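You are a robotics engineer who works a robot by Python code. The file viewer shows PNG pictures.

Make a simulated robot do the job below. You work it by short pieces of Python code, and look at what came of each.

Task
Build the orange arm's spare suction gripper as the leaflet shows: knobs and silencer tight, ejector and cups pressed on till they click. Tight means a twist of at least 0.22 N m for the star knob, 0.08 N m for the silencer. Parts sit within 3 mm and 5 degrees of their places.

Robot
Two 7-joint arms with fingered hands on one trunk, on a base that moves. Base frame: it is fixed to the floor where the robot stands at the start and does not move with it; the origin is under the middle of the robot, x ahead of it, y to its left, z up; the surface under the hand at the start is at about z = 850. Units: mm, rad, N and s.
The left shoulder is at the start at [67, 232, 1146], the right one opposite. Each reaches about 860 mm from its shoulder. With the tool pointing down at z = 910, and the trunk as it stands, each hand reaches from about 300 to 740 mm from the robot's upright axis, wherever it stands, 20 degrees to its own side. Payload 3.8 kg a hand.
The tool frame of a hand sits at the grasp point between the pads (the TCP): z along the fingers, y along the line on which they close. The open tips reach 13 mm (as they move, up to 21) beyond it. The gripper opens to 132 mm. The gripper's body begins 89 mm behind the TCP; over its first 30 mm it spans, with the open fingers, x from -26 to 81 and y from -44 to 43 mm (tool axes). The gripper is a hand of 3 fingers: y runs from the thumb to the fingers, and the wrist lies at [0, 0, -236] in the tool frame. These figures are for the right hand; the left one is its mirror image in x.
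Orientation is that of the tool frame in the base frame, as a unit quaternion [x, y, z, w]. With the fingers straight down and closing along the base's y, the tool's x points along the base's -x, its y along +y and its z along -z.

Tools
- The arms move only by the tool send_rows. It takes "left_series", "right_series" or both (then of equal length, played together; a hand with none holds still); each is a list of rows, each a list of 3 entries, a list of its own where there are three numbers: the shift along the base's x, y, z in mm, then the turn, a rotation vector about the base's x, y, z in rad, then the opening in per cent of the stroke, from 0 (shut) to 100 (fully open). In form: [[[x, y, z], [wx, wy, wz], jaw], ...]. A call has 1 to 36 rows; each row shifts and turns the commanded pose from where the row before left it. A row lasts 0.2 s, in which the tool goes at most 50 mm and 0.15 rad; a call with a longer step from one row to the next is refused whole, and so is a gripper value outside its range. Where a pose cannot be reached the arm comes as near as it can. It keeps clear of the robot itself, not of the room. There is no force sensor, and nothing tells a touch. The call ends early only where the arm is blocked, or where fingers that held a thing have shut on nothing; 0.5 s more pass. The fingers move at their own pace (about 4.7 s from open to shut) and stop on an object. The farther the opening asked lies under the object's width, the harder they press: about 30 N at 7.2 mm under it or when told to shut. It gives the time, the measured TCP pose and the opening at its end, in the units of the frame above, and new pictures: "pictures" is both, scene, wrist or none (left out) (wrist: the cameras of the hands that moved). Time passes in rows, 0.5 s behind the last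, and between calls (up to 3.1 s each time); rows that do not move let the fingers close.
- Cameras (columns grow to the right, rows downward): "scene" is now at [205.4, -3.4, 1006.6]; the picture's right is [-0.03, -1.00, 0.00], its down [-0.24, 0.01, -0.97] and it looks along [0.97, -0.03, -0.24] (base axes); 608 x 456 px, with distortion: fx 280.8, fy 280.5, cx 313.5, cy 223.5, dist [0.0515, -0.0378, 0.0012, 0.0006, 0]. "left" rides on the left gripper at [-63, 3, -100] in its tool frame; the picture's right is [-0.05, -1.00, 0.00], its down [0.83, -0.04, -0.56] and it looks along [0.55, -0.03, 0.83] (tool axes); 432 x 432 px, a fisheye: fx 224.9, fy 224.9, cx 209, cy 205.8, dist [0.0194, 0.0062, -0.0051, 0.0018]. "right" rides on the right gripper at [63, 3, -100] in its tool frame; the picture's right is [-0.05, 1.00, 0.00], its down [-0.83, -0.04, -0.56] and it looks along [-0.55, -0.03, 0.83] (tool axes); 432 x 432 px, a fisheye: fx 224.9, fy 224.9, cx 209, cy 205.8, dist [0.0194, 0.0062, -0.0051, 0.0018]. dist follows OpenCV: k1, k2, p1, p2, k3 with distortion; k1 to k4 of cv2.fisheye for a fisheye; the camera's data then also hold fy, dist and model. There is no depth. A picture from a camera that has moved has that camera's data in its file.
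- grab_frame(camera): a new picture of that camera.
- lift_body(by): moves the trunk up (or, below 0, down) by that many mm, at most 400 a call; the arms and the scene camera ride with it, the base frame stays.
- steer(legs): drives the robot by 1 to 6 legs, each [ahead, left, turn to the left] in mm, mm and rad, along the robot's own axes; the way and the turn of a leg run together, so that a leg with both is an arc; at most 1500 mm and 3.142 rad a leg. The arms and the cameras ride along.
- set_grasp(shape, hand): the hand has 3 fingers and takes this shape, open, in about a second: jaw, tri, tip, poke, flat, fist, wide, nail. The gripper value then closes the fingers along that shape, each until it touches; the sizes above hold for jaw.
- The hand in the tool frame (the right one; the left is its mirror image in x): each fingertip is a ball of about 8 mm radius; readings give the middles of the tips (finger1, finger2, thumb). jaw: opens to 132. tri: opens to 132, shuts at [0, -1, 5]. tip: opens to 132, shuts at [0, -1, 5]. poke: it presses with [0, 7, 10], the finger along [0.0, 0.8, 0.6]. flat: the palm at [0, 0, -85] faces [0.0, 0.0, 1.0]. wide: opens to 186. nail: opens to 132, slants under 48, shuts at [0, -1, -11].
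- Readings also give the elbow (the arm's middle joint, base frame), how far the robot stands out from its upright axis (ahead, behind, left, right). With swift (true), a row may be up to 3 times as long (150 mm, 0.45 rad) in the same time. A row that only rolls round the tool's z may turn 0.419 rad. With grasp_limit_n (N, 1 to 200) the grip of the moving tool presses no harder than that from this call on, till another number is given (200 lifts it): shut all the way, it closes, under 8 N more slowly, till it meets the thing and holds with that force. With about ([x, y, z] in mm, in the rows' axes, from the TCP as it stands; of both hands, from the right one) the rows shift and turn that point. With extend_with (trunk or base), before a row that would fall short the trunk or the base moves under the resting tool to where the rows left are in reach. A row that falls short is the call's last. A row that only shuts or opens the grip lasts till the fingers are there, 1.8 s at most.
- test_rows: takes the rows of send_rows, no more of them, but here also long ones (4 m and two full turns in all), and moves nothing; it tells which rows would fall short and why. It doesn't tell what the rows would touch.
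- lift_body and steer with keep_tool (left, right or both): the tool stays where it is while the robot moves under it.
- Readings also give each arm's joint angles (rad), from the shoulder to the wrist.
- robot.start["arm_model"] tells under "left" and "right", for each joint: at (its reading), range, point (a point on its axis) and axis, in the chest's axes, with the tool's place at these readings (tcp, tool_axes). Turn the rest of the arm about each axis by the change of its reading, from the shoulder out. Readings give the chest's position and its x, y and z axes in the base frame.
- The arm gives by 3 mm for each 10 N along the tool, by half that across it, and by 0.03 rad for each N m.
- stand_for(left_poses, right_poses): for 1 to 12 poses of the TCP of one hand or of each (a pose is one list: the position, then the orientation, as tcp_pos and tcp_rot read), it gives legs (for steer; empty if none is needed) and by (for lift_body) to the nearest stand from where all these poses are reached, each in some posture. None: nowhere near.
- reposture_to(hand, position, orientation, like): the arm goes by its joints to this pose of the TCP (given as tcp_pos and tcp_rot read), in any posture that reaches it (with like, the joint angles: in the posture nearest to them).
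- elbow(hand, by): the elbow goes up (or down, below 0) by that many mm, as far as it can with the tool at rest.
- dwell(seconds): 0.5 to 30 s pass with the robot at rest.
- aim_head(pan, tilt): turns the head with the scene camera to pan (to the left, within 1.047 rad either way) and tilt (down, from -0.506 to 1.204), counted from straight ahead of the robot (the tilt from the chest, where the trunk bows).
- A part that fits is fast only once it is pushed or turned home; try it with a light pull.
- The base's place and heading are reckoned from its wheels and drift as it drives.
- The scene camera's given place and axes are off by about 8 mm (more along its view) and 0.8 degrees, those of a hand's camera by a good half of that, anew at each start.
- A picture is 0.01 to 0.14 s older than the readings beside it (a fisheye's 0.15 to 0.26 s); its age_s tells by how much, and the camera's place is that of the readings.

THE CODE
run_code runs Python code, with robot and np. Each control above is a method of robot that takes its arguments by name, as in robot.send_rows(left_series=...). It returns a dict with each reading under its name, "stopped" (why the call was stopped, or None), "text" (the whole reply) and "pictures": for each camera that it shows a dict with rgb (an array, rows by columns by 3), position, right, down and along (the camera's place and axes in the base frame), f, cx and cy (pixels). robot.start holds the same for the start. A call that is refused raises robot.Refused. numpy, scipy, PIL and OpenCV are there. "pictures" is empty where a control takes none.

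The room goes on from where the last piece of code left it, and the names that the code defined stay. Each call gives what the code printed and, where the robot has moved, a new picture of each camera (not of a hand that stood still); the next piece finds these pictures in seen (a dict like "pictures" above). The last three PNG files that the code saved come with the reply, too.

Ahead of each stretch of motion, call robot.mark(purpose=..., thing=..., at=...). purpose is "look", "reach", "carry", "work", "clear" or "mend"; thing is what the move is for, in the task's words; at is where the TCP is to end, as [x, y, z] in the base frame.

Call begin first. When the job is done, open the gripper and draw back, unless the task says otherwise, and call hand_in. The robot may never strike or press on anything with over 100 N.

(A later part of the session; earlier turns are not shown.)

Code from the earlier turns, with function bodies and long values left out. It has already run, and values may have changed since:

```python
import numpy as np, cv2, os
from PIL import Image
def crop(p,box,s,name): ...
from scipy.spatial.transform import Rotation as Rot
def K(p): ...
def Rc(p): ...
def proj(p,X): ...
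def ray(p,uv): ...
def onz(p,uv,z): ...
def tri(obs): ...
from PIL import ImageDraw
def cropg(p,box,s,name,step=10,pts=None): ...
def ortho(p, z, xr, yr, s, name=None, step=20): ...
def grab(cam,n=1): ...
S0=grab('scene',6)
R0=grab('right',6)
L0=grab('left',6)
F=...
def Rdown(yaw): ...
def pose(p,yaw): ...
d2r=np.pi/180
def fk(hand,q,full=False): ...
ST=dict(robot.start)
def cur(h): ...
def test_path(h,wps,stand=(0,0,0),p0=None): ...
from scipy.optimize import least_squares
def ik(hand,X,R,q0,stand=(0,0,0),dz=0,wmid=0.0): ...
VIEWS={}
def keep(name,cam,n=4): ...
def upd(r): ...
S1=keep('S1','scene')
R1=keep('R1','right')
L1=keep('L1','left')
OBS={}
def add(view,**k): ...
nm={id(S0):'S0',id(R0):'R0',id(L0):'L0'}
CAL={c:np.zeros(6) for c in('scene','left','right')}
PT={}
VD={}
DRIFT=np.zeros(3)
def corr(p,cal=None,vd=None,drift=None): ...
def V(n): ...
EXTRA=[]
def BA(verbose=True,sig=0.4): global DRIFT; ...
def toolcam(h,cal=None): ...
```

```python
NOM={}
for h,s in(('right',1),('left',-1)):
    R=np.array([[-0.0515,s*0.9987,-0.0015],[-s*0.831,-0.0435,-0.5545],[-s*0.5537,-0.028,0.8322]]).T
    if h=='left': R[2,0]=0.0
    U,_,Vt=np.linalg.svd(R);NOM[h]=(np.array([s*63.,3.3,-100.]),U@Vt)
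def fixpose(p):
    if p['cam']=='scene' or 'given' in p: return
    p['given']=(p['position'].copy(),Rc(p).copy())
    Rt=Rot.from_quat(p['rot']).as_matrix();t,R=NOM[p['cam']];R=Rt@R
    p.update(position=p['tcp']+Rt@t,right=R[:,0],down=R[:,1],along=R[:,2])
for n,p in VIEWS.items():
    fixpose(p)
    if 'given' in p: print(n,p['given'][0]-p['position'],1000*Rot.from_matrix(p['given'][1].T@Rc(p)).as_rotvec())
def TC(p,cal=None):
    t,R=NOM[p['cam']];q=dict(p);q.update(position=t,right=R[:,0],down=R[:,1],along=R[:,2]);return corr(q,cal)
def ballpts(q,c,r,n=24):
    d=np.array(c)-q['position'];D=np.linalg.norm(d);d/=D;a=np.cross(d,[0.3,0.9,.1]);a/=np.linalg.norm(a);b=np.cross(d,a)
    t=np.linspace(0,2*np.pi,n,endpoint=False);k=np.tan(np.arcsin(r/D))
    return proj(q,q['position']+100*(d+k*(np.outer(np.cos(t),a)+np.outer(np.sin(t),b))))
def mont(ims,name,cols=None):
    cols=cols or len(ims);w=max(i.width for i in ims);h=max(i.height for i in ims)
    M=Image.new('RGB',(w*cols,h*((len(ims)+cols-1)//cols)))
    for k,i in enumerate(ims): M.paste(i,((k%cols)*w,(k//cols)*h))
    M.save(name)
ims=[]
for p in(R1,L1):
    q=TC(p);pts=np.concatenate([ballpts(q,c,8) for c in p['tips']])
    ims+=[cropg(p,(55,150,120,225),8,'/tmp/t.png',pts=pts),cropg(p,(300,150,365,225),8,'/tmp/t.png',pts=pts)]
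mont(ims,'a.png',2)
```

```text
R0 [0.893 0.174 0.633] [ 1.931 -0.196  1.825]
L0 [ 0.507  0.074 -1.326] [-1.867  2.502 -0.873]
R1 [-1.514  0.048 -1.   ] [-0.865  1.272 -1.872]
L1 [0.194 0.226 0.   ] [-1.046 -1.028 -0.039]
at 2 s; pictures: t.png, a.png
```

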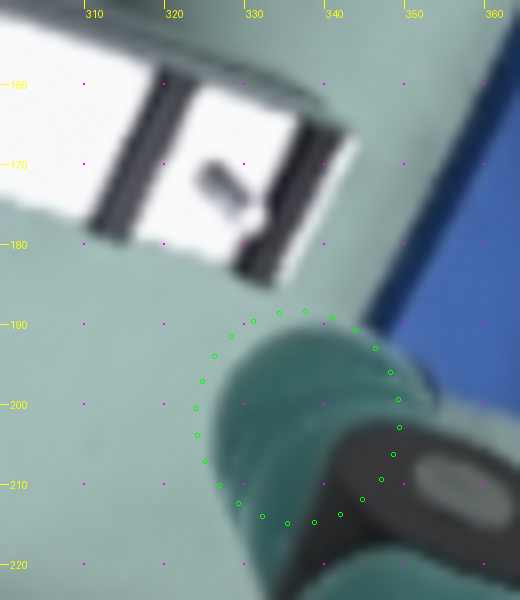

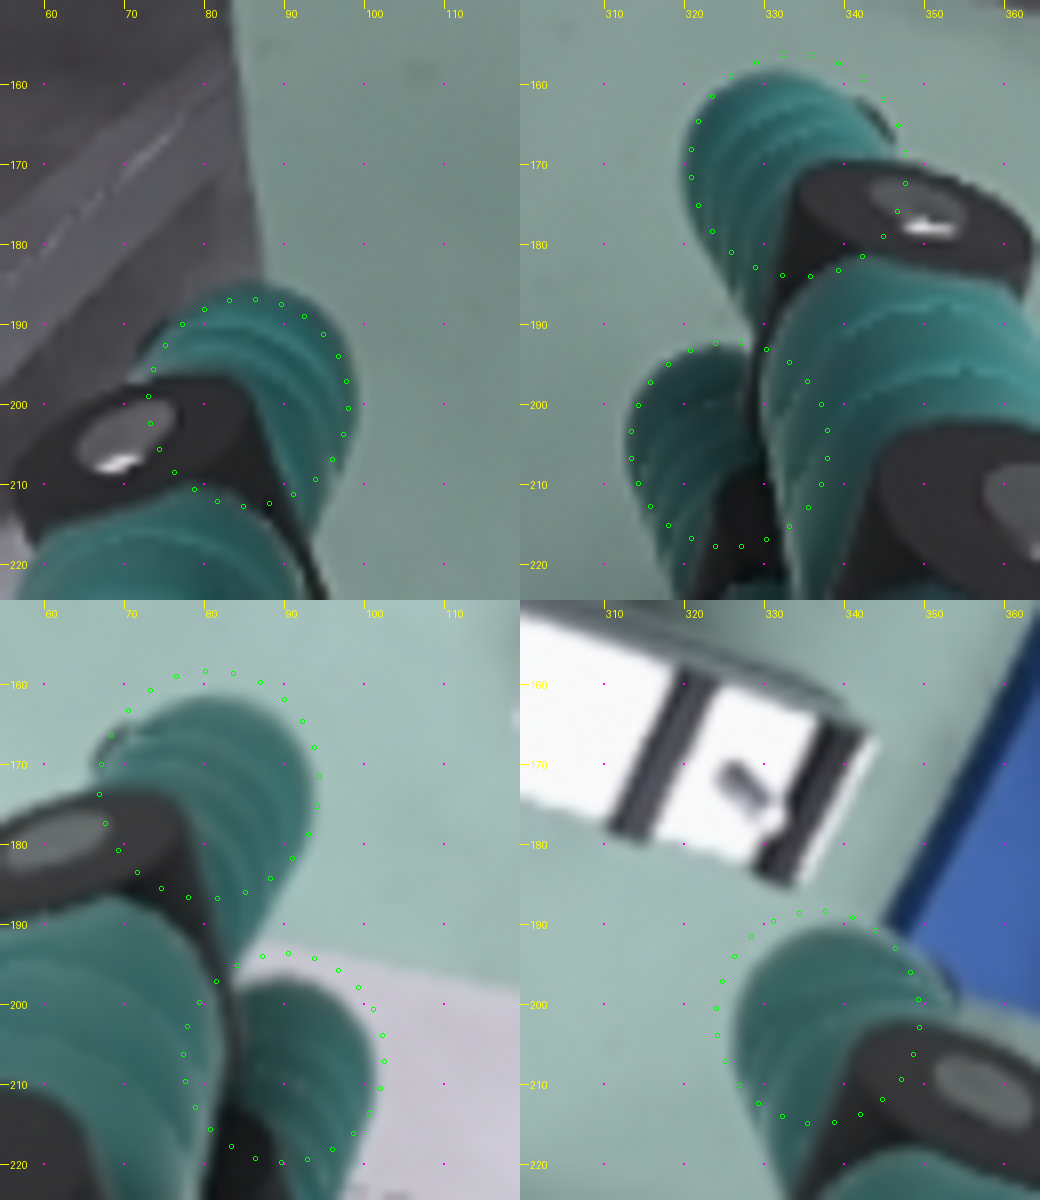

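```python
from scipy.ndimage import map_coordinates,gaussian_filter
_cropg=cropg
def cropg(p,box,s,name=None,step=10,pts=None):
    import io
    class Dummy: pass
    a=p['rgb'] if isinstance(p,dict) else p
    box=[int(round(b)) for b in box]
    im=Image.fromarray(np.clip(a,0,255).astype(np.uint8)).crop(box)
    im=im.resize((int(im.width*s),int(im.height*s)),Image.BICUBIC); d=ImageDraw.Draw(im)
    for u in range((box[0]//step+1)*step,box[2],step):
        x=(u+.5-box[0])*s; d.line([x,0,x,8],fill=(255,255,0)); d.text((x+2,8),str(u),fill=(255,255,0))
        for v in range((box[1]//step+1)*step,box[3],step):
            y=(v+.5-box[1])*s; d.rectangle([x-.5,y-.5,x+.5,y+.5],fill=(255,0,255))
    for v in range((box[1]//step+1)*step,box[3],step):
        y=(v+.5-box[1])*s; d.line([0,y,8,y],fill=(255,255,0)); d.text((10,y-5),str(v),fill=(255,255,0))
    if pts is not None:
        for u,v in pts:
            x=(u+.5-box[0])*s;y=(v+.5-box[1])*s; d.ellipse([x-1.5,y-1.5,x+1.5,y+1.5],fill=(0,255,0))
    if name: im.save(name)
    return im
def samp(img,uv): return np.stack([map_coordinates(img[...,c].astype(float),[uv[...,1],uv[...,0]],order=3,mode='nearest') for c in range(3)],-1)
def edges(p,uv,nrm,w=2.5):
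    t=np.arange(-w-.5,w+.51,.1);P_=uv[:,None]+t[None,:,None]*nrm[:,None]
    I=samp(p['rgb'],P_);D=I[:,10:]-I[:,:-10]
    Y=D@[.299,.587,.114];g=np.sqrt(Y**2+.15*((D-Y[...,None])**2).sum(-1));k=g.argmax(1)
    ok=(k>0)&(k<g.shape[1]-1)
    return uv+t[k+5][:,None]*nrm,g.max(1)*ok
SIL=[]
def addtip(p,c,pts):
    pts=np.array(pts,float);cc=proj(TC(p),c)[0];n=pts-cc;n/=np.linalg.norm(n,axis=1)[:,None]
    e,g=edges(p,pts,n,1.5);SIL.append((p,np.array(c,float),e[g>0]))
addtip(R1,(0,-75.1,4),[(92,186.2),(97,191),(99.3,198),(95,188.5)])
addtip(R1,(12,73.9,4.8),[(331,158.3),(325,160),(321,164.5),(319.6,171)])
addtip(R1,(-12,73.9,4.8),[(324,192.7),(318,194.3),(313.7,199),(312.5,205)])
addtip(L1,(-12,73.9,4.8),[(81,161.4),(88,163.3),(92.3,168),(93.8,174)])
addtip(L1,(12,73.9,4.8),[(90,196.3),(96,198.2),(100.3,203),(101.6,209)])
addtip(L1,(0,-75.1,4),[(338,190),(331.5,192),(327.5,197),(326,203)])
def silres(pt,cal,raw=False):
    r=[]
    for p,c,e in SIL:
        q=TC(p,cal[p['cam']]);d=np.linalg.norm(np.cross(ray(q,e),c-q['position']),axis=1);r.append(d)
    if raw: return r
    r=np.concatenate(r);return np.r_[(r-r.mean())/.4,(r.mean()-8)/.25]
EXTRA.append(silres);BA();print(silres(PT,CAL,True))
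```

```text
scene [ 7.51  5.92 -1.36] [-6.3 -5.7 -2. ] sd [1.2 1.5 1. ] [4.2 2.9 3.4]
left [-2.01 -1.31  3.5 ] [-1.1 -0.9  3.8] sd [0.6 0.5 0.6] [3.3 3.1 2.3]
right [ 1.76  2.32 -4.03] [ 2.4 -4.8 -8.4] sd [0.5 0.5 0.6] [3.2 2.7 2.3]
drift [ 0.141  2.377 -0.003] cost 36.66669146192886 120
knob1 [ 514.3 -220.5  887.6] [1.1 0.8 1.5] {}
knob2 [ 511.2 -309.2  887.8] [1.1 0.9 1.7] {}
red1 [ 590.  -188.4  899.8] [1.  0.8 1.5] {}
red2 [ 567.8 -306.9  899.3] [1.1 0.9 1.7] {}
blk1 [ 579.6 -247.6  899.7] [1.1 0.8 1.6] {}
blk2 [ 556.7 -366.4  899.3] [1.2 1.  1.8] {}
yhole [ 786.9 -360.1  861.1] [2.  1.4 2.3] {}
ynip_far [ 885.1 -342.2  879.5] [5.4 3.5 2.7] {}
ynip_near [ 685.4 -374.1  879.3] [1.5 1.3 2.1] {}
trayNL [ 508.1 -136.9  864.6] [1.1 0.9 1.4] {}
pegL [616.9 114.9 938.4] [0.9 0.8 1.2] {}
pegR [608.7  71.8 938.5] [0.9 0.8 1.2] {}
studR [591.3 -19.6 949.8] [1.  0.8 1.1] {}
studL [630.9 204.3 949.9] [4.  2.7 1.6] {}
ejhole [571.2 335.2 883.2] [1.3 1.3 1.8] {}
plateNL [574.9 167.5 859.7] [1.1 1.  1.6] {}
plateNR [550.   37.8 859.7] [1.1 0.9 1.4] {}
plateFR [650.8  18.9 860.3] [1.1 0.9 1.5] {}
beamNL [621.5 242.8 928.4] [1.  0.9 1.5] {}
beamNR [565.8 -49.9 928.5] [0.9 0.8 1.2] {}
sil [ 495.8 -354.6  902.1] [1.2 1.1 2.3] {}
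bhole [ 782.3 -184.   861.5] [1.6 1.  2. ] {}
trayNR [ 461.9 -383.8  862.6] [1.4 1.3 2.8] {}
trayFR [ 579.9 -406.8  863.6] [1.5 1.5 3. ] {}
trayFL [ 625.8 -159.6  864.6] [1.2 0.9 1.5] {}
plateFL [675.3 148.4 860.5] [1.2 1.  2.2] {}
beamFR [604.  -57.3 928.8] [0.9 0.8 1.2] {}
bnip_near [ 714.5 -165.7  880.1] [1.7 1.1 1.7] {'R1': 1.6}
bnip_far [ 845.8 -201.   879.7] [2.2 1.2 2.1] {'R1': 0.9}
[array([8.09 , 7.863, 7.723, 7.912]), array([7.397, 7.573, 7.865, 7.897]), array([8.162, 7.956, 8.02 , 7.799]), array([7.09 , 7.476, 7.814, 7.87 ]), array([8.24 , 8.067, 7.99 , 7.658]), array([8.098, 7.956, 7.731, 7.55 ])]
at 2 s; pictures: none, as the robot has not moved
```

```python
def yawof(R): 
    m=R.as_matrix();return np.arctan2(-m[1,0],-m[0,0])
def tiltof(R): return R.as_matrix()[:2,2]
CMD={h:[np.array(ST[h+'_tcp_pos'],float),Rdown(0),100.,0.] for h in('left','right')}
LOG=[]
def show(h):
    p,R=cur(h);c=CMD[h]
    print(h,'t',ST['clock'],'stop',ST['stopped'],'pos',p,'cmd',c[0].round(1),'dp',(p-c[0]).round(1),'drot(mrad)',(1000*(R*c[1].inv()).as_rotvec()).round(1),'yaw',round(c[3]/d2r,1),'w',ST[h+'_width'])
    print('   tips',ST[h+'_fingertips'],'q',ST[h+'_joint angles'],'base',ST['robot x, y, heading'],'chest',ST['chest position'])
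def plan(h,wps,v=45,w=0.14,ease=True,n=None):
    # wps: list of (pos, yaw_deg or None, jaw or None); corners rounded
    p0,R0_,j0,y0=CMD[h];P_=[np.r_[p0,y0,j0]]
    for X,y,j in wps:
        P_.append(np.r_[P_[-1][:3] if X is None else X,P_[-1][3] if y is None else y*d2r,P_[-1][4] if j is None else j])
    P_=np.array(P_,float);D=np.diff(P_,axis=0)
    T=np.maximum(np.maximum(np.linalg.norm(D[:,:3],axis=1)/v,abs(D[:,3])/w),1e-3);S=np.r_[0,np.cumsum(T)]
    N=max(1,int(np.ceil(S[-1])))
    def prof(N):
        k=np.arange(N);return np.minimum(1,np.minimum((k+1)/2.5,(N-k)/3.)) if ease else np.ones(N)
    while prof(N).sum()<S[-1]: N+=1
    N=max(N,n or 0);s=np.cumsum(prof(N));s=s/s[-1]*S[-1]
    return np.stack([np.interp(s,S,P_[:,i]) for i in range(5)],1)
TILT={'left':np.zeros(3),'right':np.zeros(3)}
def torows(h,Q,commit=True):
    p,R,j,y=CMD[h];rows=[];t0=(R*Rdown(y).inv()).as_rotvec()
    for i,q in enumerate(Q):
        f=(i+1)/len(Q);Rn=Rot.from_rotvec(t0*(1-f)+TILT[h]*f)*Rdown(q[3])
        rows.append([[float(a) for a in q[:3]-p],[float(a) for a in (Rn*R.inv()).as_rotvec()],float(np.clip(q[4],0,100))]);p=q[:3].copy();R=Rn
    if commit: CMD[h]=[p,R,float(Q[-1,4]),float(Q[-1,3])]
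    return rows
def run(plans,quiet=False,**kw):
    N=max(len(q) for q in plans.values());old={h:list(CMD[h]) for h in CMD}
    rows={h:torows(h,np.r_[q,np.repeat(q[-1:],N-len(q),0)]) for h,q in plans.items()}
    for i in range(0,N,36):
        try: r=upd(robot.send_rows(**{h+'_series':rows[h][i:i+36] for h in rows},**kw))
        except robot.Refused:
            if i==0: CMD.update(old)
            raise
        if r['stopped'] or 'short' in r['text']:
            print(r['text']);raise RuntimeError('stopped')
    for h in plans:
        LOG.append((h,list(CMD[h]),dict(ST)))
        if not quiet: show(h)
    return r
def go(h,wps,v=45,w=.14,ease=True,n=None,**kw): return run({h:plan(h,wps,v,w,ease,n)},**kw)
def test(h,wps):
    Q=plan(h,wps,v=200,w=1.5,ease=False);print(robot.test_rows(**{h+'_series':torows(h,Q,False)})['text'])
def keep(name,cam,n=4):
    p=grab(cam,n);p['cam']=cam
    if cam!='scene':
        p['tcp']=np.array(ST[cam+'_tcp_pos']);p['rot']=np.array(ST[cam+'_tcp_rot']);p['tips']=np.array(ST[cam+'_fingertips']);p['cmd']=list(CMD[cam]);p['q']=np.array(ST[cam+'_joint angles']);fixpose(p)
    p['st']=dict(ST);VIEWS[name]=p;return p
X=[831,-353,1010];yaw=9.1*d2r
qb,e,el=ik('right',X,Rdown(yaw),np.array([2.1,1.08,-1.8,0.8,2.0,-1.55,-1.5]),(188.6,52,0),wmid=3);print(qb,e)
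robot.mark(purpose='reach',thing='yellow bar',at=[831,-353,864])
r=upd(robot.reposture_to(hand='right',position=X,orientation=Rdown(yaw).as_quat().tolist(),like=qb.tolist()))
CMD['right']=[np.array(X,float),Rdown(yaw),100.,yaw];print(r['text']);show('right')
R2=keep('R2','right')
```

```text
[ 2.116  1.036 -1.846  0.653  2.053 -1.597 -1.717] 0.03381403551878233
clock: 7.4
left_tcp_pos: [668.5, 187.7, 1164.5]
left_tcp_rot: [0.001, 1.0, 0.0, 0.001]
left_width: 131.7
left_shape: jaw
left_fingertips: [[-12.1, 74.1, 4.4], [11.6, 74.3, 5.4], [-0.5, -75.3, 4.1]]
left_joint angles: [2.635, 1.058, -1.752, 1.499, -0.897, 1.689, -0.641]
left_elbow: [473.1, 411.3, 1346.4]
right_tcp_pos: [831.1, -352.9, 1009.8]
right_tcp_rot: [-0.079, 0.997, 0.002, 0.0]
right_width: 132.0
right_shape: jaw
right_fingertips: [[12.6, 73.5, 4.4], [-11.6, 73.6, 4.9], [0.3, -75.2, 3.9]]
right_joint angles: [2.105, 1.031, -1.778, 0.635, 2.004, -1.625, -1.716]
right_elbow: [533.1, -330.0, 1220.2]
trunk travel left (down, up): [-420.0, 62.0]
robot x, y, heading: [188.4, 50.8, -0.003]
stands out: [682.0, 280.0, 434.0, 489.0]
chest position: [215.8, 52.3, 1120.3]
chest axes: [[0.9323, -0.0034, -0.3617], [0.0036, 1.0, 0.0], [0.3617, -0.0013, 0.9323]]
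head pan, tilt: [-0.033, 0.239]
right t 7.4 stop None pos [ 831.1 -352.9 1009.8] cmd [ 831. -353. 1010.] dp [ 0.1  0.1 -0.2] drot(mrad) [ 4.   0.3 -0.7] yaw 9.1 w 132.0
   tips [[12.6, 73.5, 4.4], [-11.6, 73.6, 4.9], [0.3, -75.2, 3.9]] q [2.105, 1.031, -1.778, 0.635, 2.004, -1.625, -1.716] base [188.4, 50.8, -0.003] chest [215.8, 52.3, 1120.3]
at 7 s; pictures: scene, right
```

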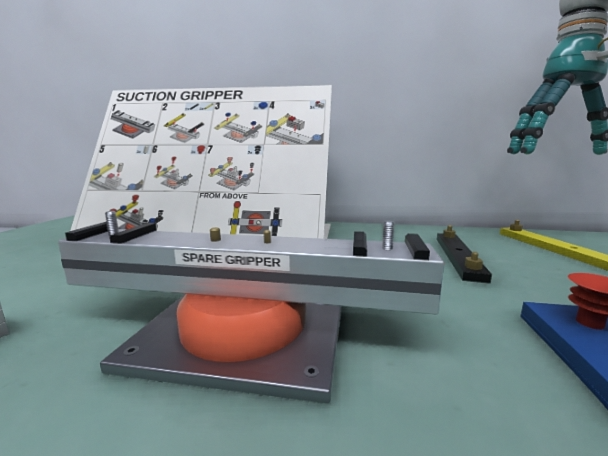

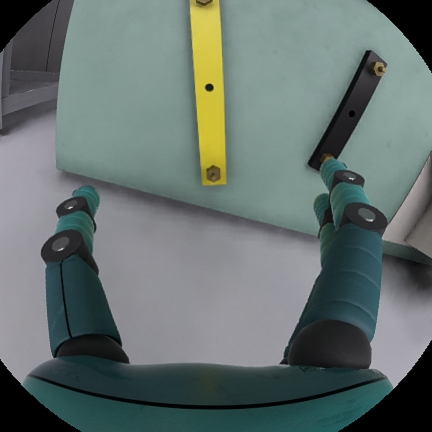

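```python
def circ(c,r,n=36,a0=0,a1=360):
    t=np.linspace(a0,a1,n,endpoint=False)*d2r;return np.array(c,float)+r*np.c_[np.cos(t),np.sin(t),0*t]
def fitcirc(q,c,r,a0=0,a1=360,w=(3,2,1.2),fixr=False,n=40,gmin=3,arcs=None):
    c=np.array(c,float);arcs=arcs or [(a0,a1)]
    cc=lambda r_:np.concatenate([circ(c,r_,max(4,int(n*(b-a)/sum(y-x for x,y in arcs))),a,b) for a,b in arcs])
    for ww in w:
        uv=proj(q,cc(r));nr=proj(q,cc(r+.2))-uv;nr/=np.linalg.norm(nr,axis=1)[:,None]
        e,g=edges(q,uv,nr,ww);ok=g>gmin;Xe=onz(q,e[ok],c[2])[:,:2]
        s=least_squares(lambda x:np.r_[np.linalg.norm(Xe-x[:2],axis=1)-(r if fixr else x[2]),1e-3*(x[2]-r)],np.r_[c[:2],r],loss='cauchy',f_scale=.3)
        c[:2]=s.x[:2];r=r if fixr else s.x[2]
    return c,r,float(np.median(abs(s.fun))),e[ok]
def addc(view,name,r,uv=None,z=None,**k):
    q=V(view);c=PT[name] if uv is None else onz(q,uv,PT[name][2] if z is None else z)
    c,r,e,E=fitcirc(q,c,r,**k);OBS[(view,name)]=proj(q,c)[0];print(view,name,c.round(1),'r',round(r,2),'res',round(e,2),len(E),OBS[(view,name)].round(1));return E
addc('R2','yhole',4,(209,87.5));addc('R2','bhole',4,(352,113.5))
for v in('R0','R1'):
    for n,r_ in(('red1',20),('red2',20),('sil',11)): addc(v,n,r_,w=(1,1))
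BA(['yhole','bhole','studR','studL','pegL'])
ortho(V('R2'),862,(670,920),(-400,-130),4.5,'a.png',10)
```

```text
R2 yhole [ 783.4 -357.5  861.1] r 4.41 res 0.11 40 [208.9  87.2]
R2 bhole [ 778.7 -180.9  861.5] r 4.5 res 0.14 40 [351.4 113.4]
R0 red1 [ 590.7 -187.9  899.8] r 20.24 res 0.33 36 [277.2 207.7]
R0 red2 [ 568.5 -306.9  899.3] r 20.36 res 0.22 39 [216.  200.2]
R0 sil [ 495.9 -355.   902.1] r 11.15 res 0.18 39 [186.2 166.1]
R1 red1 [ 590.3 -187.9  899.8] r 20.26 res 0.17 40 [256.3 107.9]
R1 red2 [ 568.1 -306.8  899.3] r 20.32 res 0.14 40 [178.5  96.9]
R1 sil [ 495.9 -354.5  902.1] r 11.02 res 0.14 40 [142.8  55. ]
scene [ 7.05  5.52 -1.88] [-4.5 -3.9 -3.9] sd [1.1 1.5 1. ] [3.8 2.5 3.3]
left [-2.25 -1.6   3.57] [-3.8  0.3  5.2] sd [0.5 0.5 0.6] [3.2 3.  2.2]
right [ 1.49  2.54 -3.87] [ 3.9 -3.  -8.2] sd [0.5 0.5 0.6] [2.7 2.3 2.2]
drift [ 0.56   1.993 -0.002] cost 40.50317220296749 124
yhole [ 783.3 -357.7  864.5] [0.8 0.6 1.6] {}
pegL [616.2 114.8 939.4] [0.9 0.7 1.1] {}
studR [590.7 -19.5 951. ] [0.9 0.7 1. ] {}
studL [630.5 204.1 950.7] [4.  2.7 1.5] {}
bhole [ 778.9 -183.1  864.5] [0.9 0.8 1.3] {}
at 7 s; pictures: a.png
```

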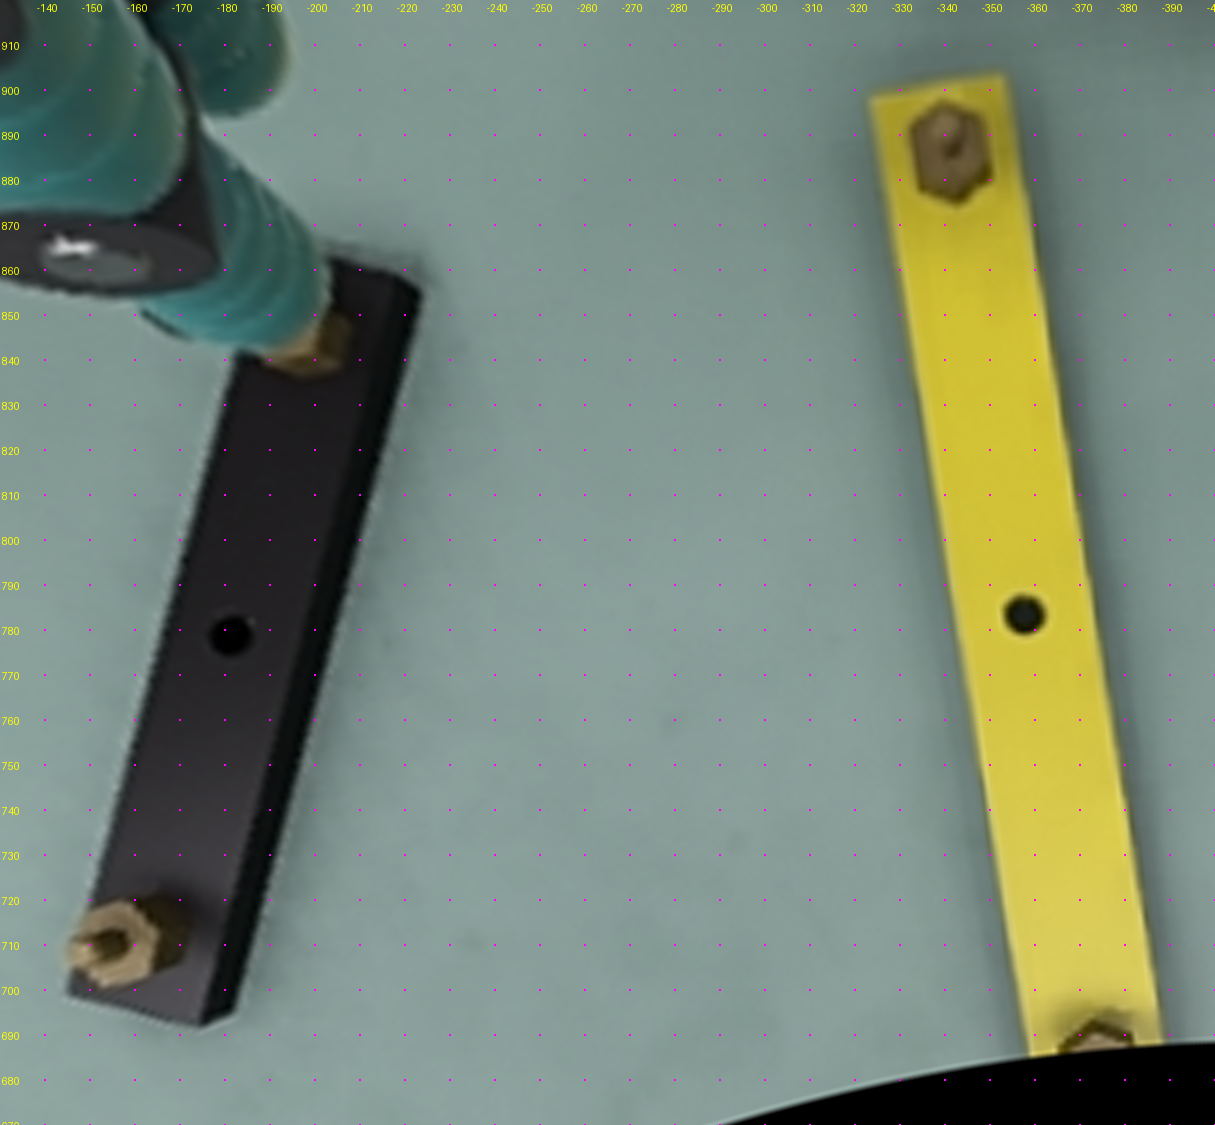

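```python
ortho(V('L1'),884,(530,640),(270,380),8,'a.png',10)
test('left',[([620,440,1060],-31,45),([585,326,940],None,None),([585,326,878],None,None),([585,326,1030],None,None),([612,93,1030],79,None),([612,93,955],79,None),([612,93,1050],79,None),([620,440,1060],79,None)])
test('right',[([828,-350,864],9.4,40),([828,-350,990],None,None),([679,198,990],-10.8,None),([679,198,942],None,None),([679,198,990],None,None),([822,-195,990],-15,None),([822,-195,864],None,None),([822,-195,980],None,None),([636,-28,980],-10.8,None),([636,-28,942],None,None),([636,-28,1000],None,None),([514,-220,960],60,None),([514,-220,885],None,None)])
```

```text
every row is in reach
left fingertips at the last pose, as now bent (base frame): [[549.0, 466.0, 1055.0], [544.0, 443.0, 1055.0], [693.0, 426.0, 1056.0]]
right hand would fall short: row 4, 5, 6 (row 4: the arm would meet the other arm; short by 21.0 mm and 0.017 rad; another posture of the arm reaches the last pose; with extend_with the robot looks for a place from which the rows are in reach)
right fingertips at the last pose, as now bent (base frame): [[444.0, -193.0, 880.0], [456.0, -173.0, 880.0], [579.0, -257.0, 881.0]]
at 7 s; pictures: scene, a.png
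```

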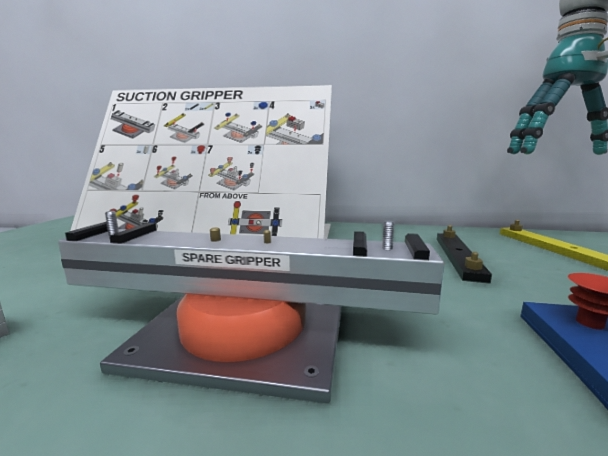

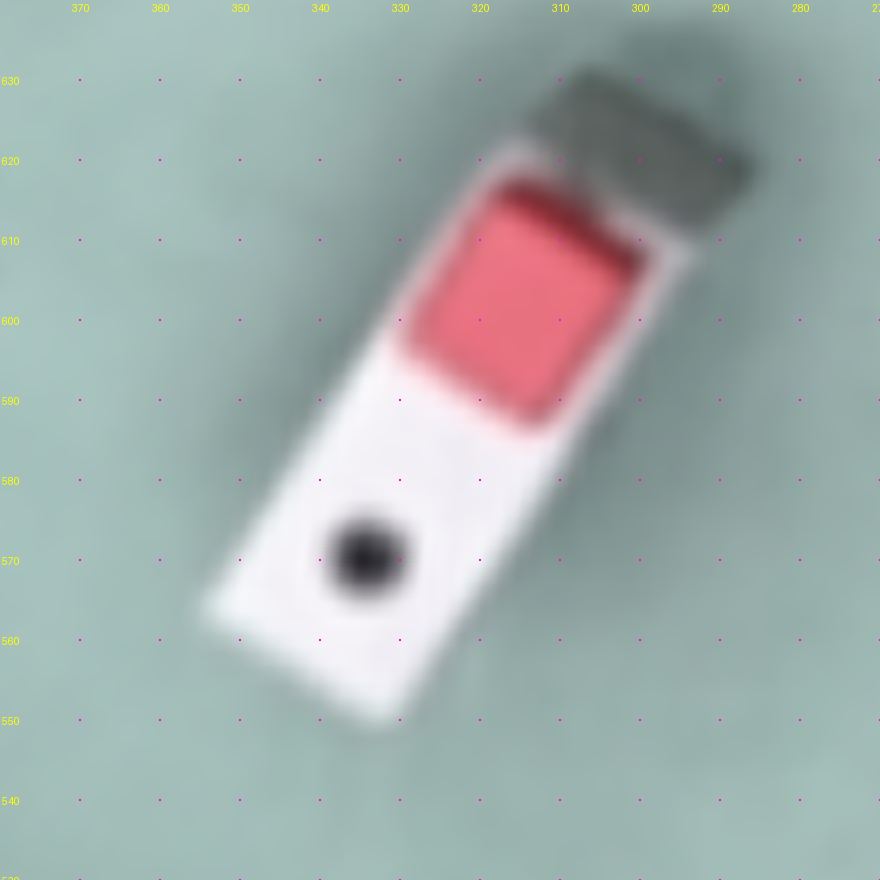

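```python
def u2(deg): return np.array([np.cos(deg*d2r),np.sin(deg*d2r),0.])
G=np.array([783.3,-357.7,0])+45*u2(9.4);print(G)
robot.mark(purpose='reach',thing='yellow bar',at=[G[0],G[1],865])
run({'right':plan('right',[([G[0],G[1],902],9.4,36)],n=12),'left':plan('left',[([620,440,1060],-33,36)],n=12)})
R3=keep('R3','right');L2=keep('L2','left');S2=keep('S2','scene')
```

```text
[ 827.696 -350.35     0.   ]
right t 10.3 stop None pos [ 827.6 -350.8  901.5] cmd [ 827.7 -350.4  902. ] dp [-0.1 -0.4 -0.5] drot(mrad) [3.7 4.3 2.1] yaw 9.4 w 43.6
   tips [[11.8, 29.5, 4.3], [-12.3, 28.8, 3.9], [0.4, -27.1, 3.0]] q [1.916, 1.063, -1.733, 0.805, 1.969, -1.417, -1.639] base [188.4, 50.8, -0.003] chest [214.0, 52.6, 1122.6]
left t 10.3 stop None pos [ 620.4  438.9 1059.6] cmd [ 620.  440. 1060.] dp [ 0.4 -1.1 -0.4] drot(mrad) [-4.2 -7.1 -2.4] yaw -33.0 w 47.7
   tips [[-12.2, 33.4, 5.2], [11.9, 32.1, 5.1], [-0.1, -31.2, 3.3]] q [2.429, 1.751, -1.794, 1.847, -1.187, 1.676, -1.59] base [188.4, 50.8, -0.003] chest [214.0, 52.6, 1122.6]
at 10 s; pictures: scene, right, left
```

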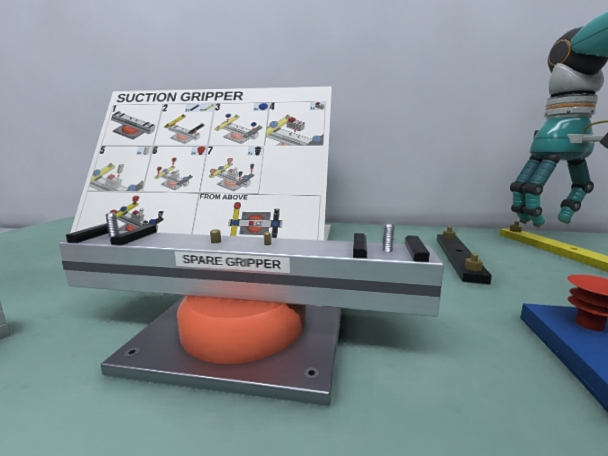

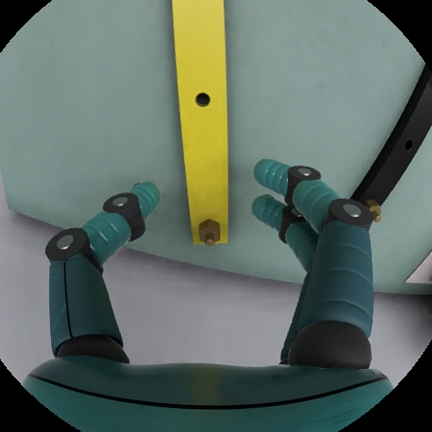

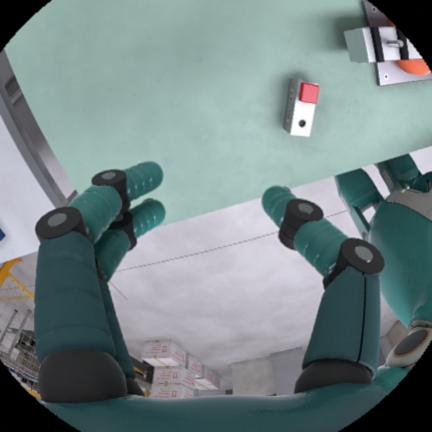

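```python
addc('R3','yhole',4.4,(203,99.5));addc('R3','bhole',4.4,(408.5,145));addc('L2','ejhole',4.5,(302.5,123.5))
cropg(R3,(150,70,290,260),6,'a.png');cropg(L2,(270,0,432,145),7,'b.png')
BA(['yhole','bhole','studR','studL','pegL','ejhole'])
def fitline(q,A,B,w=(3,1.5),n=20,gmin=3):
    A=np.array(A,float);B=np.array(B,float)
    for ww in w:
        t=np.linspace(0,1,n)[:,None];X=A+(B-A)*t;d=(B-A)/np.linalg.norm(B-A);nn=np.array([-d[1],d[0],0])
        uv=proj(q,X);tg=proj(q,X+.2*d)-uv;tg/=np.linalg.norm(tg,axis=1)[:,None];e,g=edges(q,uv,np.c_[-tg[:,1],tg[:,0]],ww);ok=g>gmin
        Xe=onz(q,e[ok],A[2]);s=(Xe-A)@d/np.linalg.norm(B-A);o=(Xe-A)@nn
        r=least_squares(lambda x:x[0]*(1-s)+x[1]*s-o,[0,0],loss='cauchy',f_scale=.3);A=A+r.x[0]*nn;B=B+r.x[1]*nn
    return A,B
def barfit(q,c,hd,s0,s1,hw=15,**k):
    d=u2(hd);n=u2(hd+90);c=np.array(c,float)
    a=fitline(q,c+s0*d+hw*n,c+s1*d+hw*n,**k);b=fitline(q,c+s0*d-hw*n,c+s1*d-hw*n,**k)
    m0=(a[0]+b[0])/2;m1=(a[1]+b[1])/2;h=np.arctan2(*(m1-m0)[1::-1])/d2r
    print('width',round((a[0]-b[0])@n,2),round((a[1]-b[1])@n,2),'heading',round(h,2),'off',round((m0-c)@n,2),round((m1-c)@n,2));return h
for v in('R2','R3'): barfit(V(v),PT['yhole'],9.4,-40,70)
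```

```text
R3 yhole [ 781.2 -359.3  864.5] r 4.45 res 0.06 40 [202.3  99.6]
R3 bhole [ 776.6 -187.7  864.5] r 4.48 res 0.09 40 [408.2 144.7]
L2 ejhole [568.2 335.3 883.8] r 4.63 res 0.01 40 [301.7 123. ]
scene [ 6.64  5.69 -3.48] [-8.9 -3.5 -2.5] sd [1.1 1.4 0.9] [3.7 2.4 3.1]
left [-1.85 -1.93  3.56] [-6.4 -2.1  3.5] sd [0.5 0.5 0.6] [3.  2.8 1.8]
right [ 1.8   3.37 -3.83] [10.5 -5.  -8.8] sd [0.4 0.4 0.6] [2.3 2.  2.2]
drift [-0.308  1.663 -0.001] cost 48.6053423054648 130
yhole [ 782.  -358.8  861.5] [0.6 0.5 1.4] {}
pegL [614.9 115.3 938.2] [0.8 0.6 0.9] {}
studR [589.4 -19.3 949.7] [0.9 0.7 0.9] {}
studL [629.8 205.2 949.5] [4.  2.5 1.3] {}
ejhole [568.6 335.5 883. ] [1.  0.8 1.3] {}
bhole [ 777.5 -183.3  861.8] [0.6 0.7 1. ] {}
width 30.25 30.43 heading 9.31 off 0.14 -0.04
width 29.87 30.1 heading 9.24 off 0.06 -0.24
at 10 s; pictures: a.png, b.png
```

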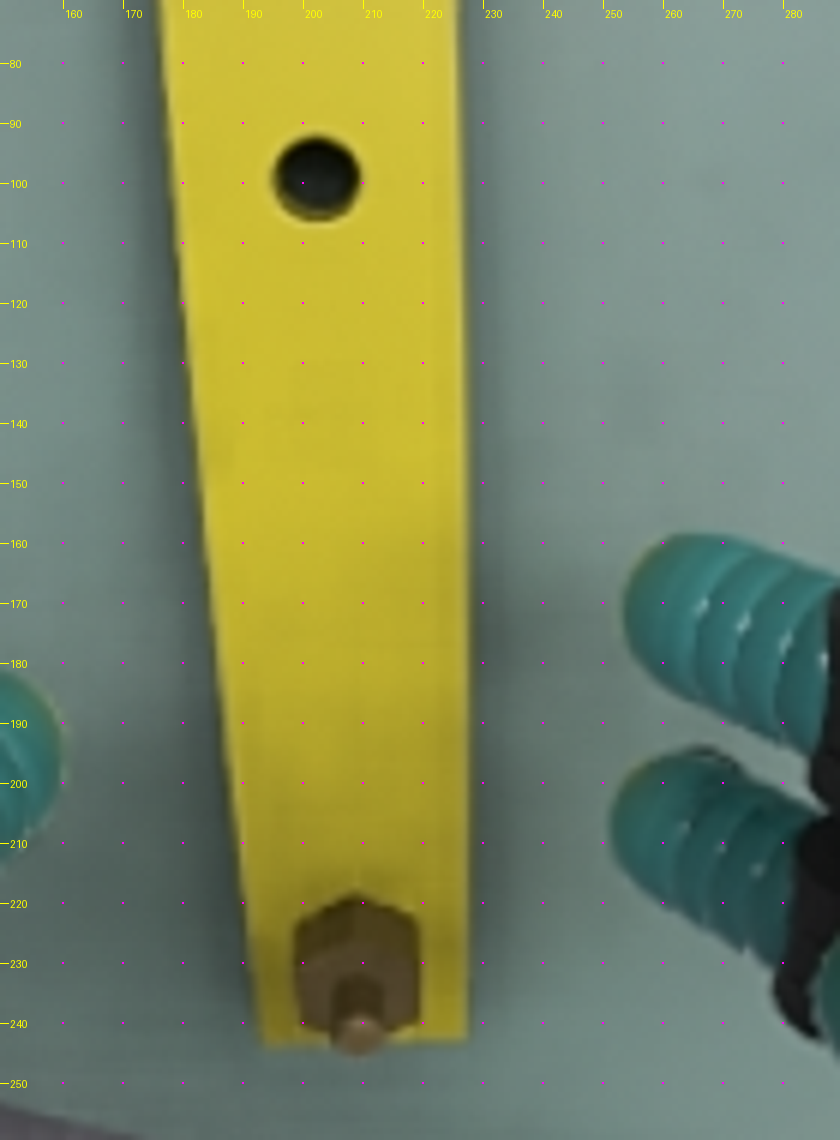

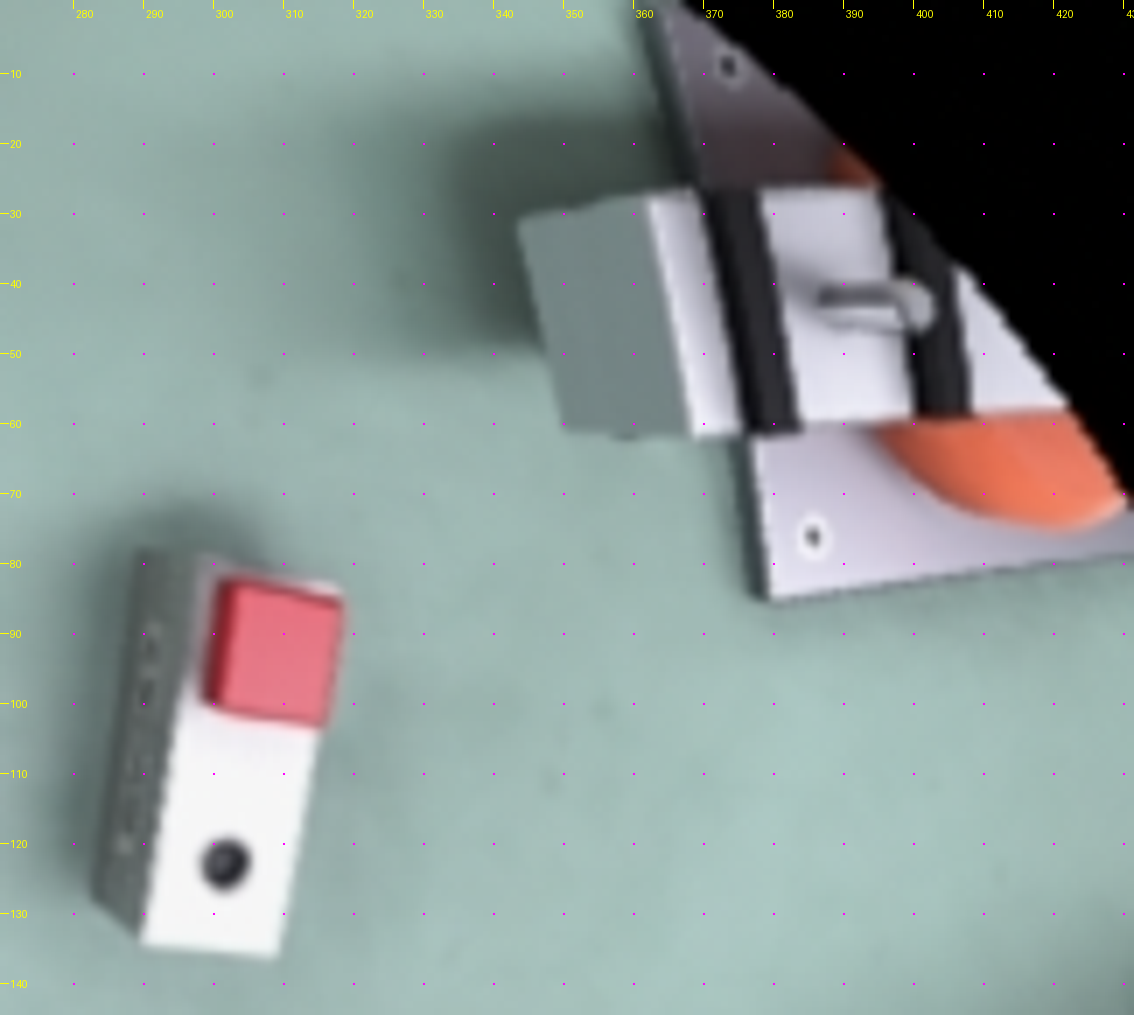

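```python
add('L2',plateFL=(373.5,8.8),plateNL=(385.6,76.2),studL=(400.3,43.2),beamFL=(362,27.6),beamNL=(368.6,62.1))
G=PT['yhole']+43*u2(9.3)
robot.mark(purpose='reach',thing='yellow bar',at=[G[0],G[1],863])
go('right',[([G[0],G[1],863.2],9.2,36)],v=20)
go('right',[(None,None,0)],ease=False,grasp_limit_n=35)
R4=keep('R4','right')
```

```text
right t 11.5 stop None pos [ 824.6 -351.2  864.7] cmd [ 824.4 -351.8  863.2] dp [0.2 0.6 1.5] drot(mrad) [3.8 2.3 5.5] yaw 9.2 w 46.9
   tips [[11.7, 30.6, 4.5], [-12.2, 31.0, 5.1], [-0.1, -32.6, 4.0]] q [1.869, 1.059, -1.768, 0.833, 1.99, -1.333, -1.632] base [188.4, 50.8, -0.003] chest [213.9, 52.7, 1122.5]
right t 13.2 stop None pos [ 825.5 -352.5  863.9] cmd [ 824.4 -351.8  863.2] dp [ 1.1 -0.7  0.7] drot(mrad) [-0.2  2.  -4.4] yaw 9.2 w 26.0
   tips [[12.3, 20.5, 5.6], [-11.8, 21.7, 5.1], [0.6, -19.8, 3.4]] q [1.869, 1.061, -1.77, 0.836, 1.986, -1.332, -1.621] base [188.4, 50.8, -0.003] chest [214.1, 52.6, 1122.5]
at 13 s; pictures: scene, right
```

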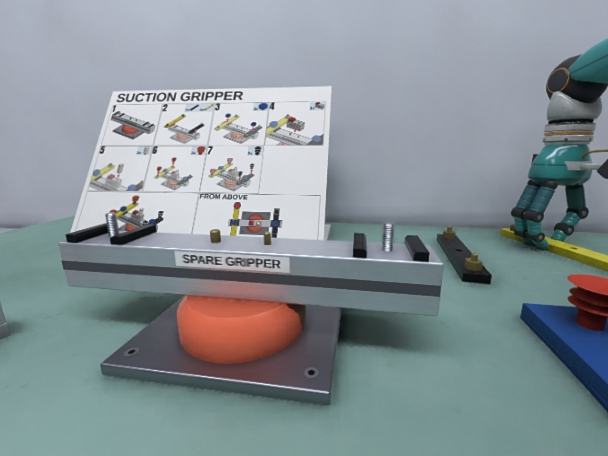

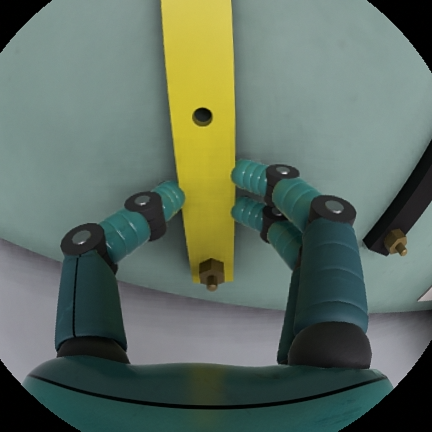

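```python
robot.mark(purpose='carry',thing='yellow bar',at=[675,198,943])
go('right',[([G[0],G[1],905],None,None)],v=20)
R5=keep('R5','right')
mont([cropg(R4,(150,0,270,310),4),cropg(R5,(150,0,270,310),4)],'a.png')
```

```text
right t 14.4 stop None pos [ 824.6 -351.3  905.3] cmd [ 824.4 -351.8  905. ] dp [0.2 0.5 0.3] drot(mrad) [ 0.2 -2.  -4.4] yaw 9.2 w 25.6
   tips [[12.3, 20.5, 5.6], [-11.8, 21.7, 5.1], [0.6, -19.8, 3.4]] q [1.93, 1.093, -1.744, 0.855, 1.967, -1.405, -1.609] base [188.4, 50.8, -0.003] chest [214.1, 52.5, 1122.5]
at 14 s; pictures: scene, right, a.png
```

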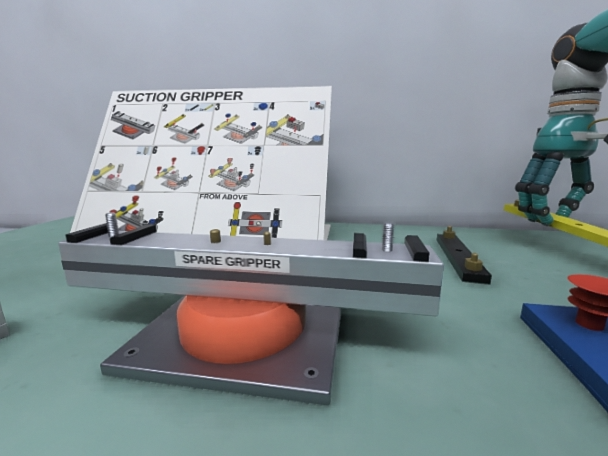

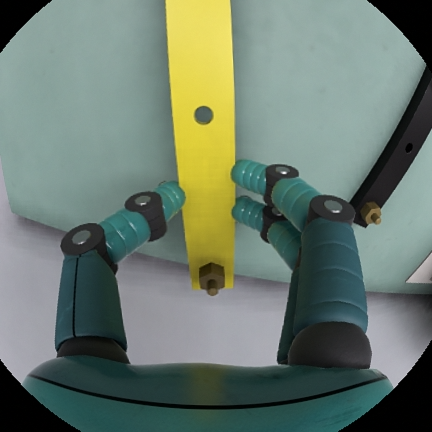

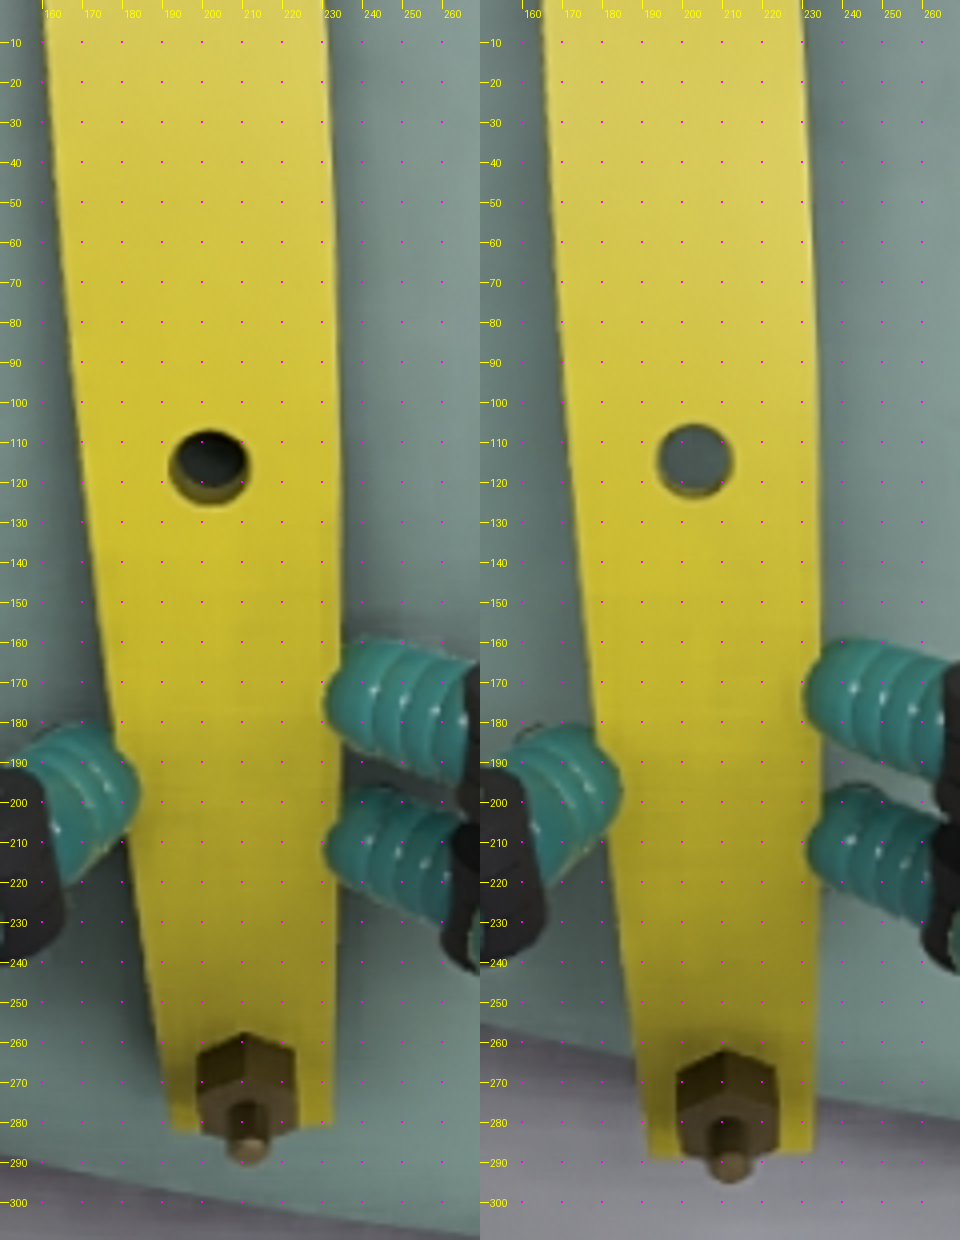

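```python
def seg(A,B,n=10):
    A=np.array(A,float);B=np.array(B,float);d=(B-A)/np.linalg.norm(B-A);return np.c_[A+(B-A)*np.linspace(0,1,n)[:,None],np.tile(d,(n,1))]
def arc(c,r,n=20,a0=0,a1=360):
    X=circ(c,r,n,a0,a1);d=(X-np.array(c))/r;return np.c_[X,-d[:,1],d[:,0],0*d[:,0]]
def xf(x,X): return Rot.from_rotvec(x[3:6]).apply(X)+x[:3]
def fitpose(items,x0,sd=(5,5,5,.1,.1,.1),ws=(4,2.5,1.5,1.2),gmin=3):
    x0=np.array(x0,float);x=x0.copy();sd=np.array(sd,float)
    for w in ws:
        D=[]
        for q,Mf in items:
            M=Mf(x) if callable(Mf) else Mf
            uv=proj(q,xf(x,M[:,:3]));t=proj(q,xf(x,M[:,:3]+.1*M[:,3:]))-uv;t/=np.linalg.norm(t,axis=1)[:,None];n=np.c_[-t[:,1],t[:,0]]
            e,g=edges(q,uv,n,w);H,W_=q['rgb'].shape[:2];ok=(g>gmin)&(uv[:,0]>2)&(uv[:,1]>2)&(uv[:,0]<W_-3)&(uv[:,1]<H-3);D.append((q,Mf,ok,e[ok],n[ok]))
        def f(x): return np.r_[np.concatenate([((proj(q,xf(x,(Mf(x) if callable(Mf) else Mf)[ok,:3]))-e)*n).sum(1) for q,Mf,ok,e,n in D])/.4]
        wt=1/np.sqrt(1+(f(x)/(2.5*w))**2)
        for it in range(3):
            s=least_squares(lambda x:np.r_[f(x)*wt,(x-x0)/sd],x,x_scale=sd);x=s.x;wt=1/np.sqrt(1+(f(x)/1.2)**2)
    err=np.sqrt(np.diag(np.linalg.pinv(s.jac.T@s.jac)))
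    return x,err,float(np.median(abs(f(x)))*.4)
def over(q,x,M,s=4,pad=12):
    M=M(x) if callable(M) else M
    uv=proj(q,xf(x,M[:,:3]));H,W_=q['rgb'].shape[:2];a=np.maximum(uv.min(0)-pad,0);b=np.minimum(uv.max(0)+pad,[W_,H]);return cropg(q,(a[0],a[1],b[0],b[1]),s,pts=uv)
# bar model in tool axes: origin hole top, +x to the camera side, z down
def barM(L):
    return np.r_[seg([-12,15,0],[45,15,0],14),seg([-22,-15,0],[45,-15,0],14),seg([-L+3,15,0],[-75,15,0],8),seg([-L+3,-15,0],[-65,-15,0],8),seg([-L,9.5,0],[-L,13.5,0],4),seg([-L,-11.5,0],[-L,-14,0],4),arc([0,0,0],4.5,20)]
xa,e,m=fitpose([(TC(R4),lambda x:barM(x[6]))],[43,0,2,0,0,0,118],(5,5,5,.003,.003,.1,5));print(xa,e,m)
LY=xa[6]
xb,e,m=fitpose([(TC(R5),barM(LY))],[43,0,6,0,-.08,0],(5,5,5,.03,.1,.1));print(xb,e,m)
mont([over(TC(R4),xa,barM(LY)),over(TC(R5),xb,barM(LY))],'a.png')
BA(['studL','studR','beamNL','beamNR','beamFL','beamFR','pegL','pegR'])
```

```text
[ 42.999   0.166   0.348   0.001  -0.002  -0.002 117.242] [0.078 0.032 0.228 0.003 0.003 0.001 0.497] 0.19177089020584204
[43.017  0.452  4.863  0.023 -0.097  0.004] [0.088 0.038 0.246 0.011 0.002 0.001] 0.19409393484809456
scene [ 6.86  5.73 -3.7 ] [-9.  -4.1 -2.7] sd [1.1 1.4 0.8] [3.6 2.3 2.8]
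left [-1.97 -2.07  3.58] [-7.5 -1.2  2.8] sd [0.5 0.5 0.6] [2.8 2.5 1.7]
right [ 1.8   3.39 -3.83] [10.6 -4.8 -9.2] sd [0.4 0.4 0.6] [2.3 1.9 2.1]
drift [-0.336  1.582 -0.001] cost 50.2337239139713 139
pegL [614.6 115.2 938.2] [0.8 0.6 0.9] {}
pegR [606.4  72.1 938.3] [0.8 0.6 0.8] {}
studR [589.2 -19.4 949.7] [0.9 0.7 0.8] {}
studL [631.2 206.2 949.2] [0.7 0.7 0.9] {}
beamNL [618.8 242.9 928.1] [0.7 0.6 1. ] {}
beamNR [563.6 -49.7 928.4] [0.8 0.7 0.8] {}
beamFR [601.8 -57.2 928.7] [0.8 0.7 0.9] {}
beamFL [656.8 235.7 928.1] [0.7 0.7 1.3] {}
at 14 s; pictures: a.png
```

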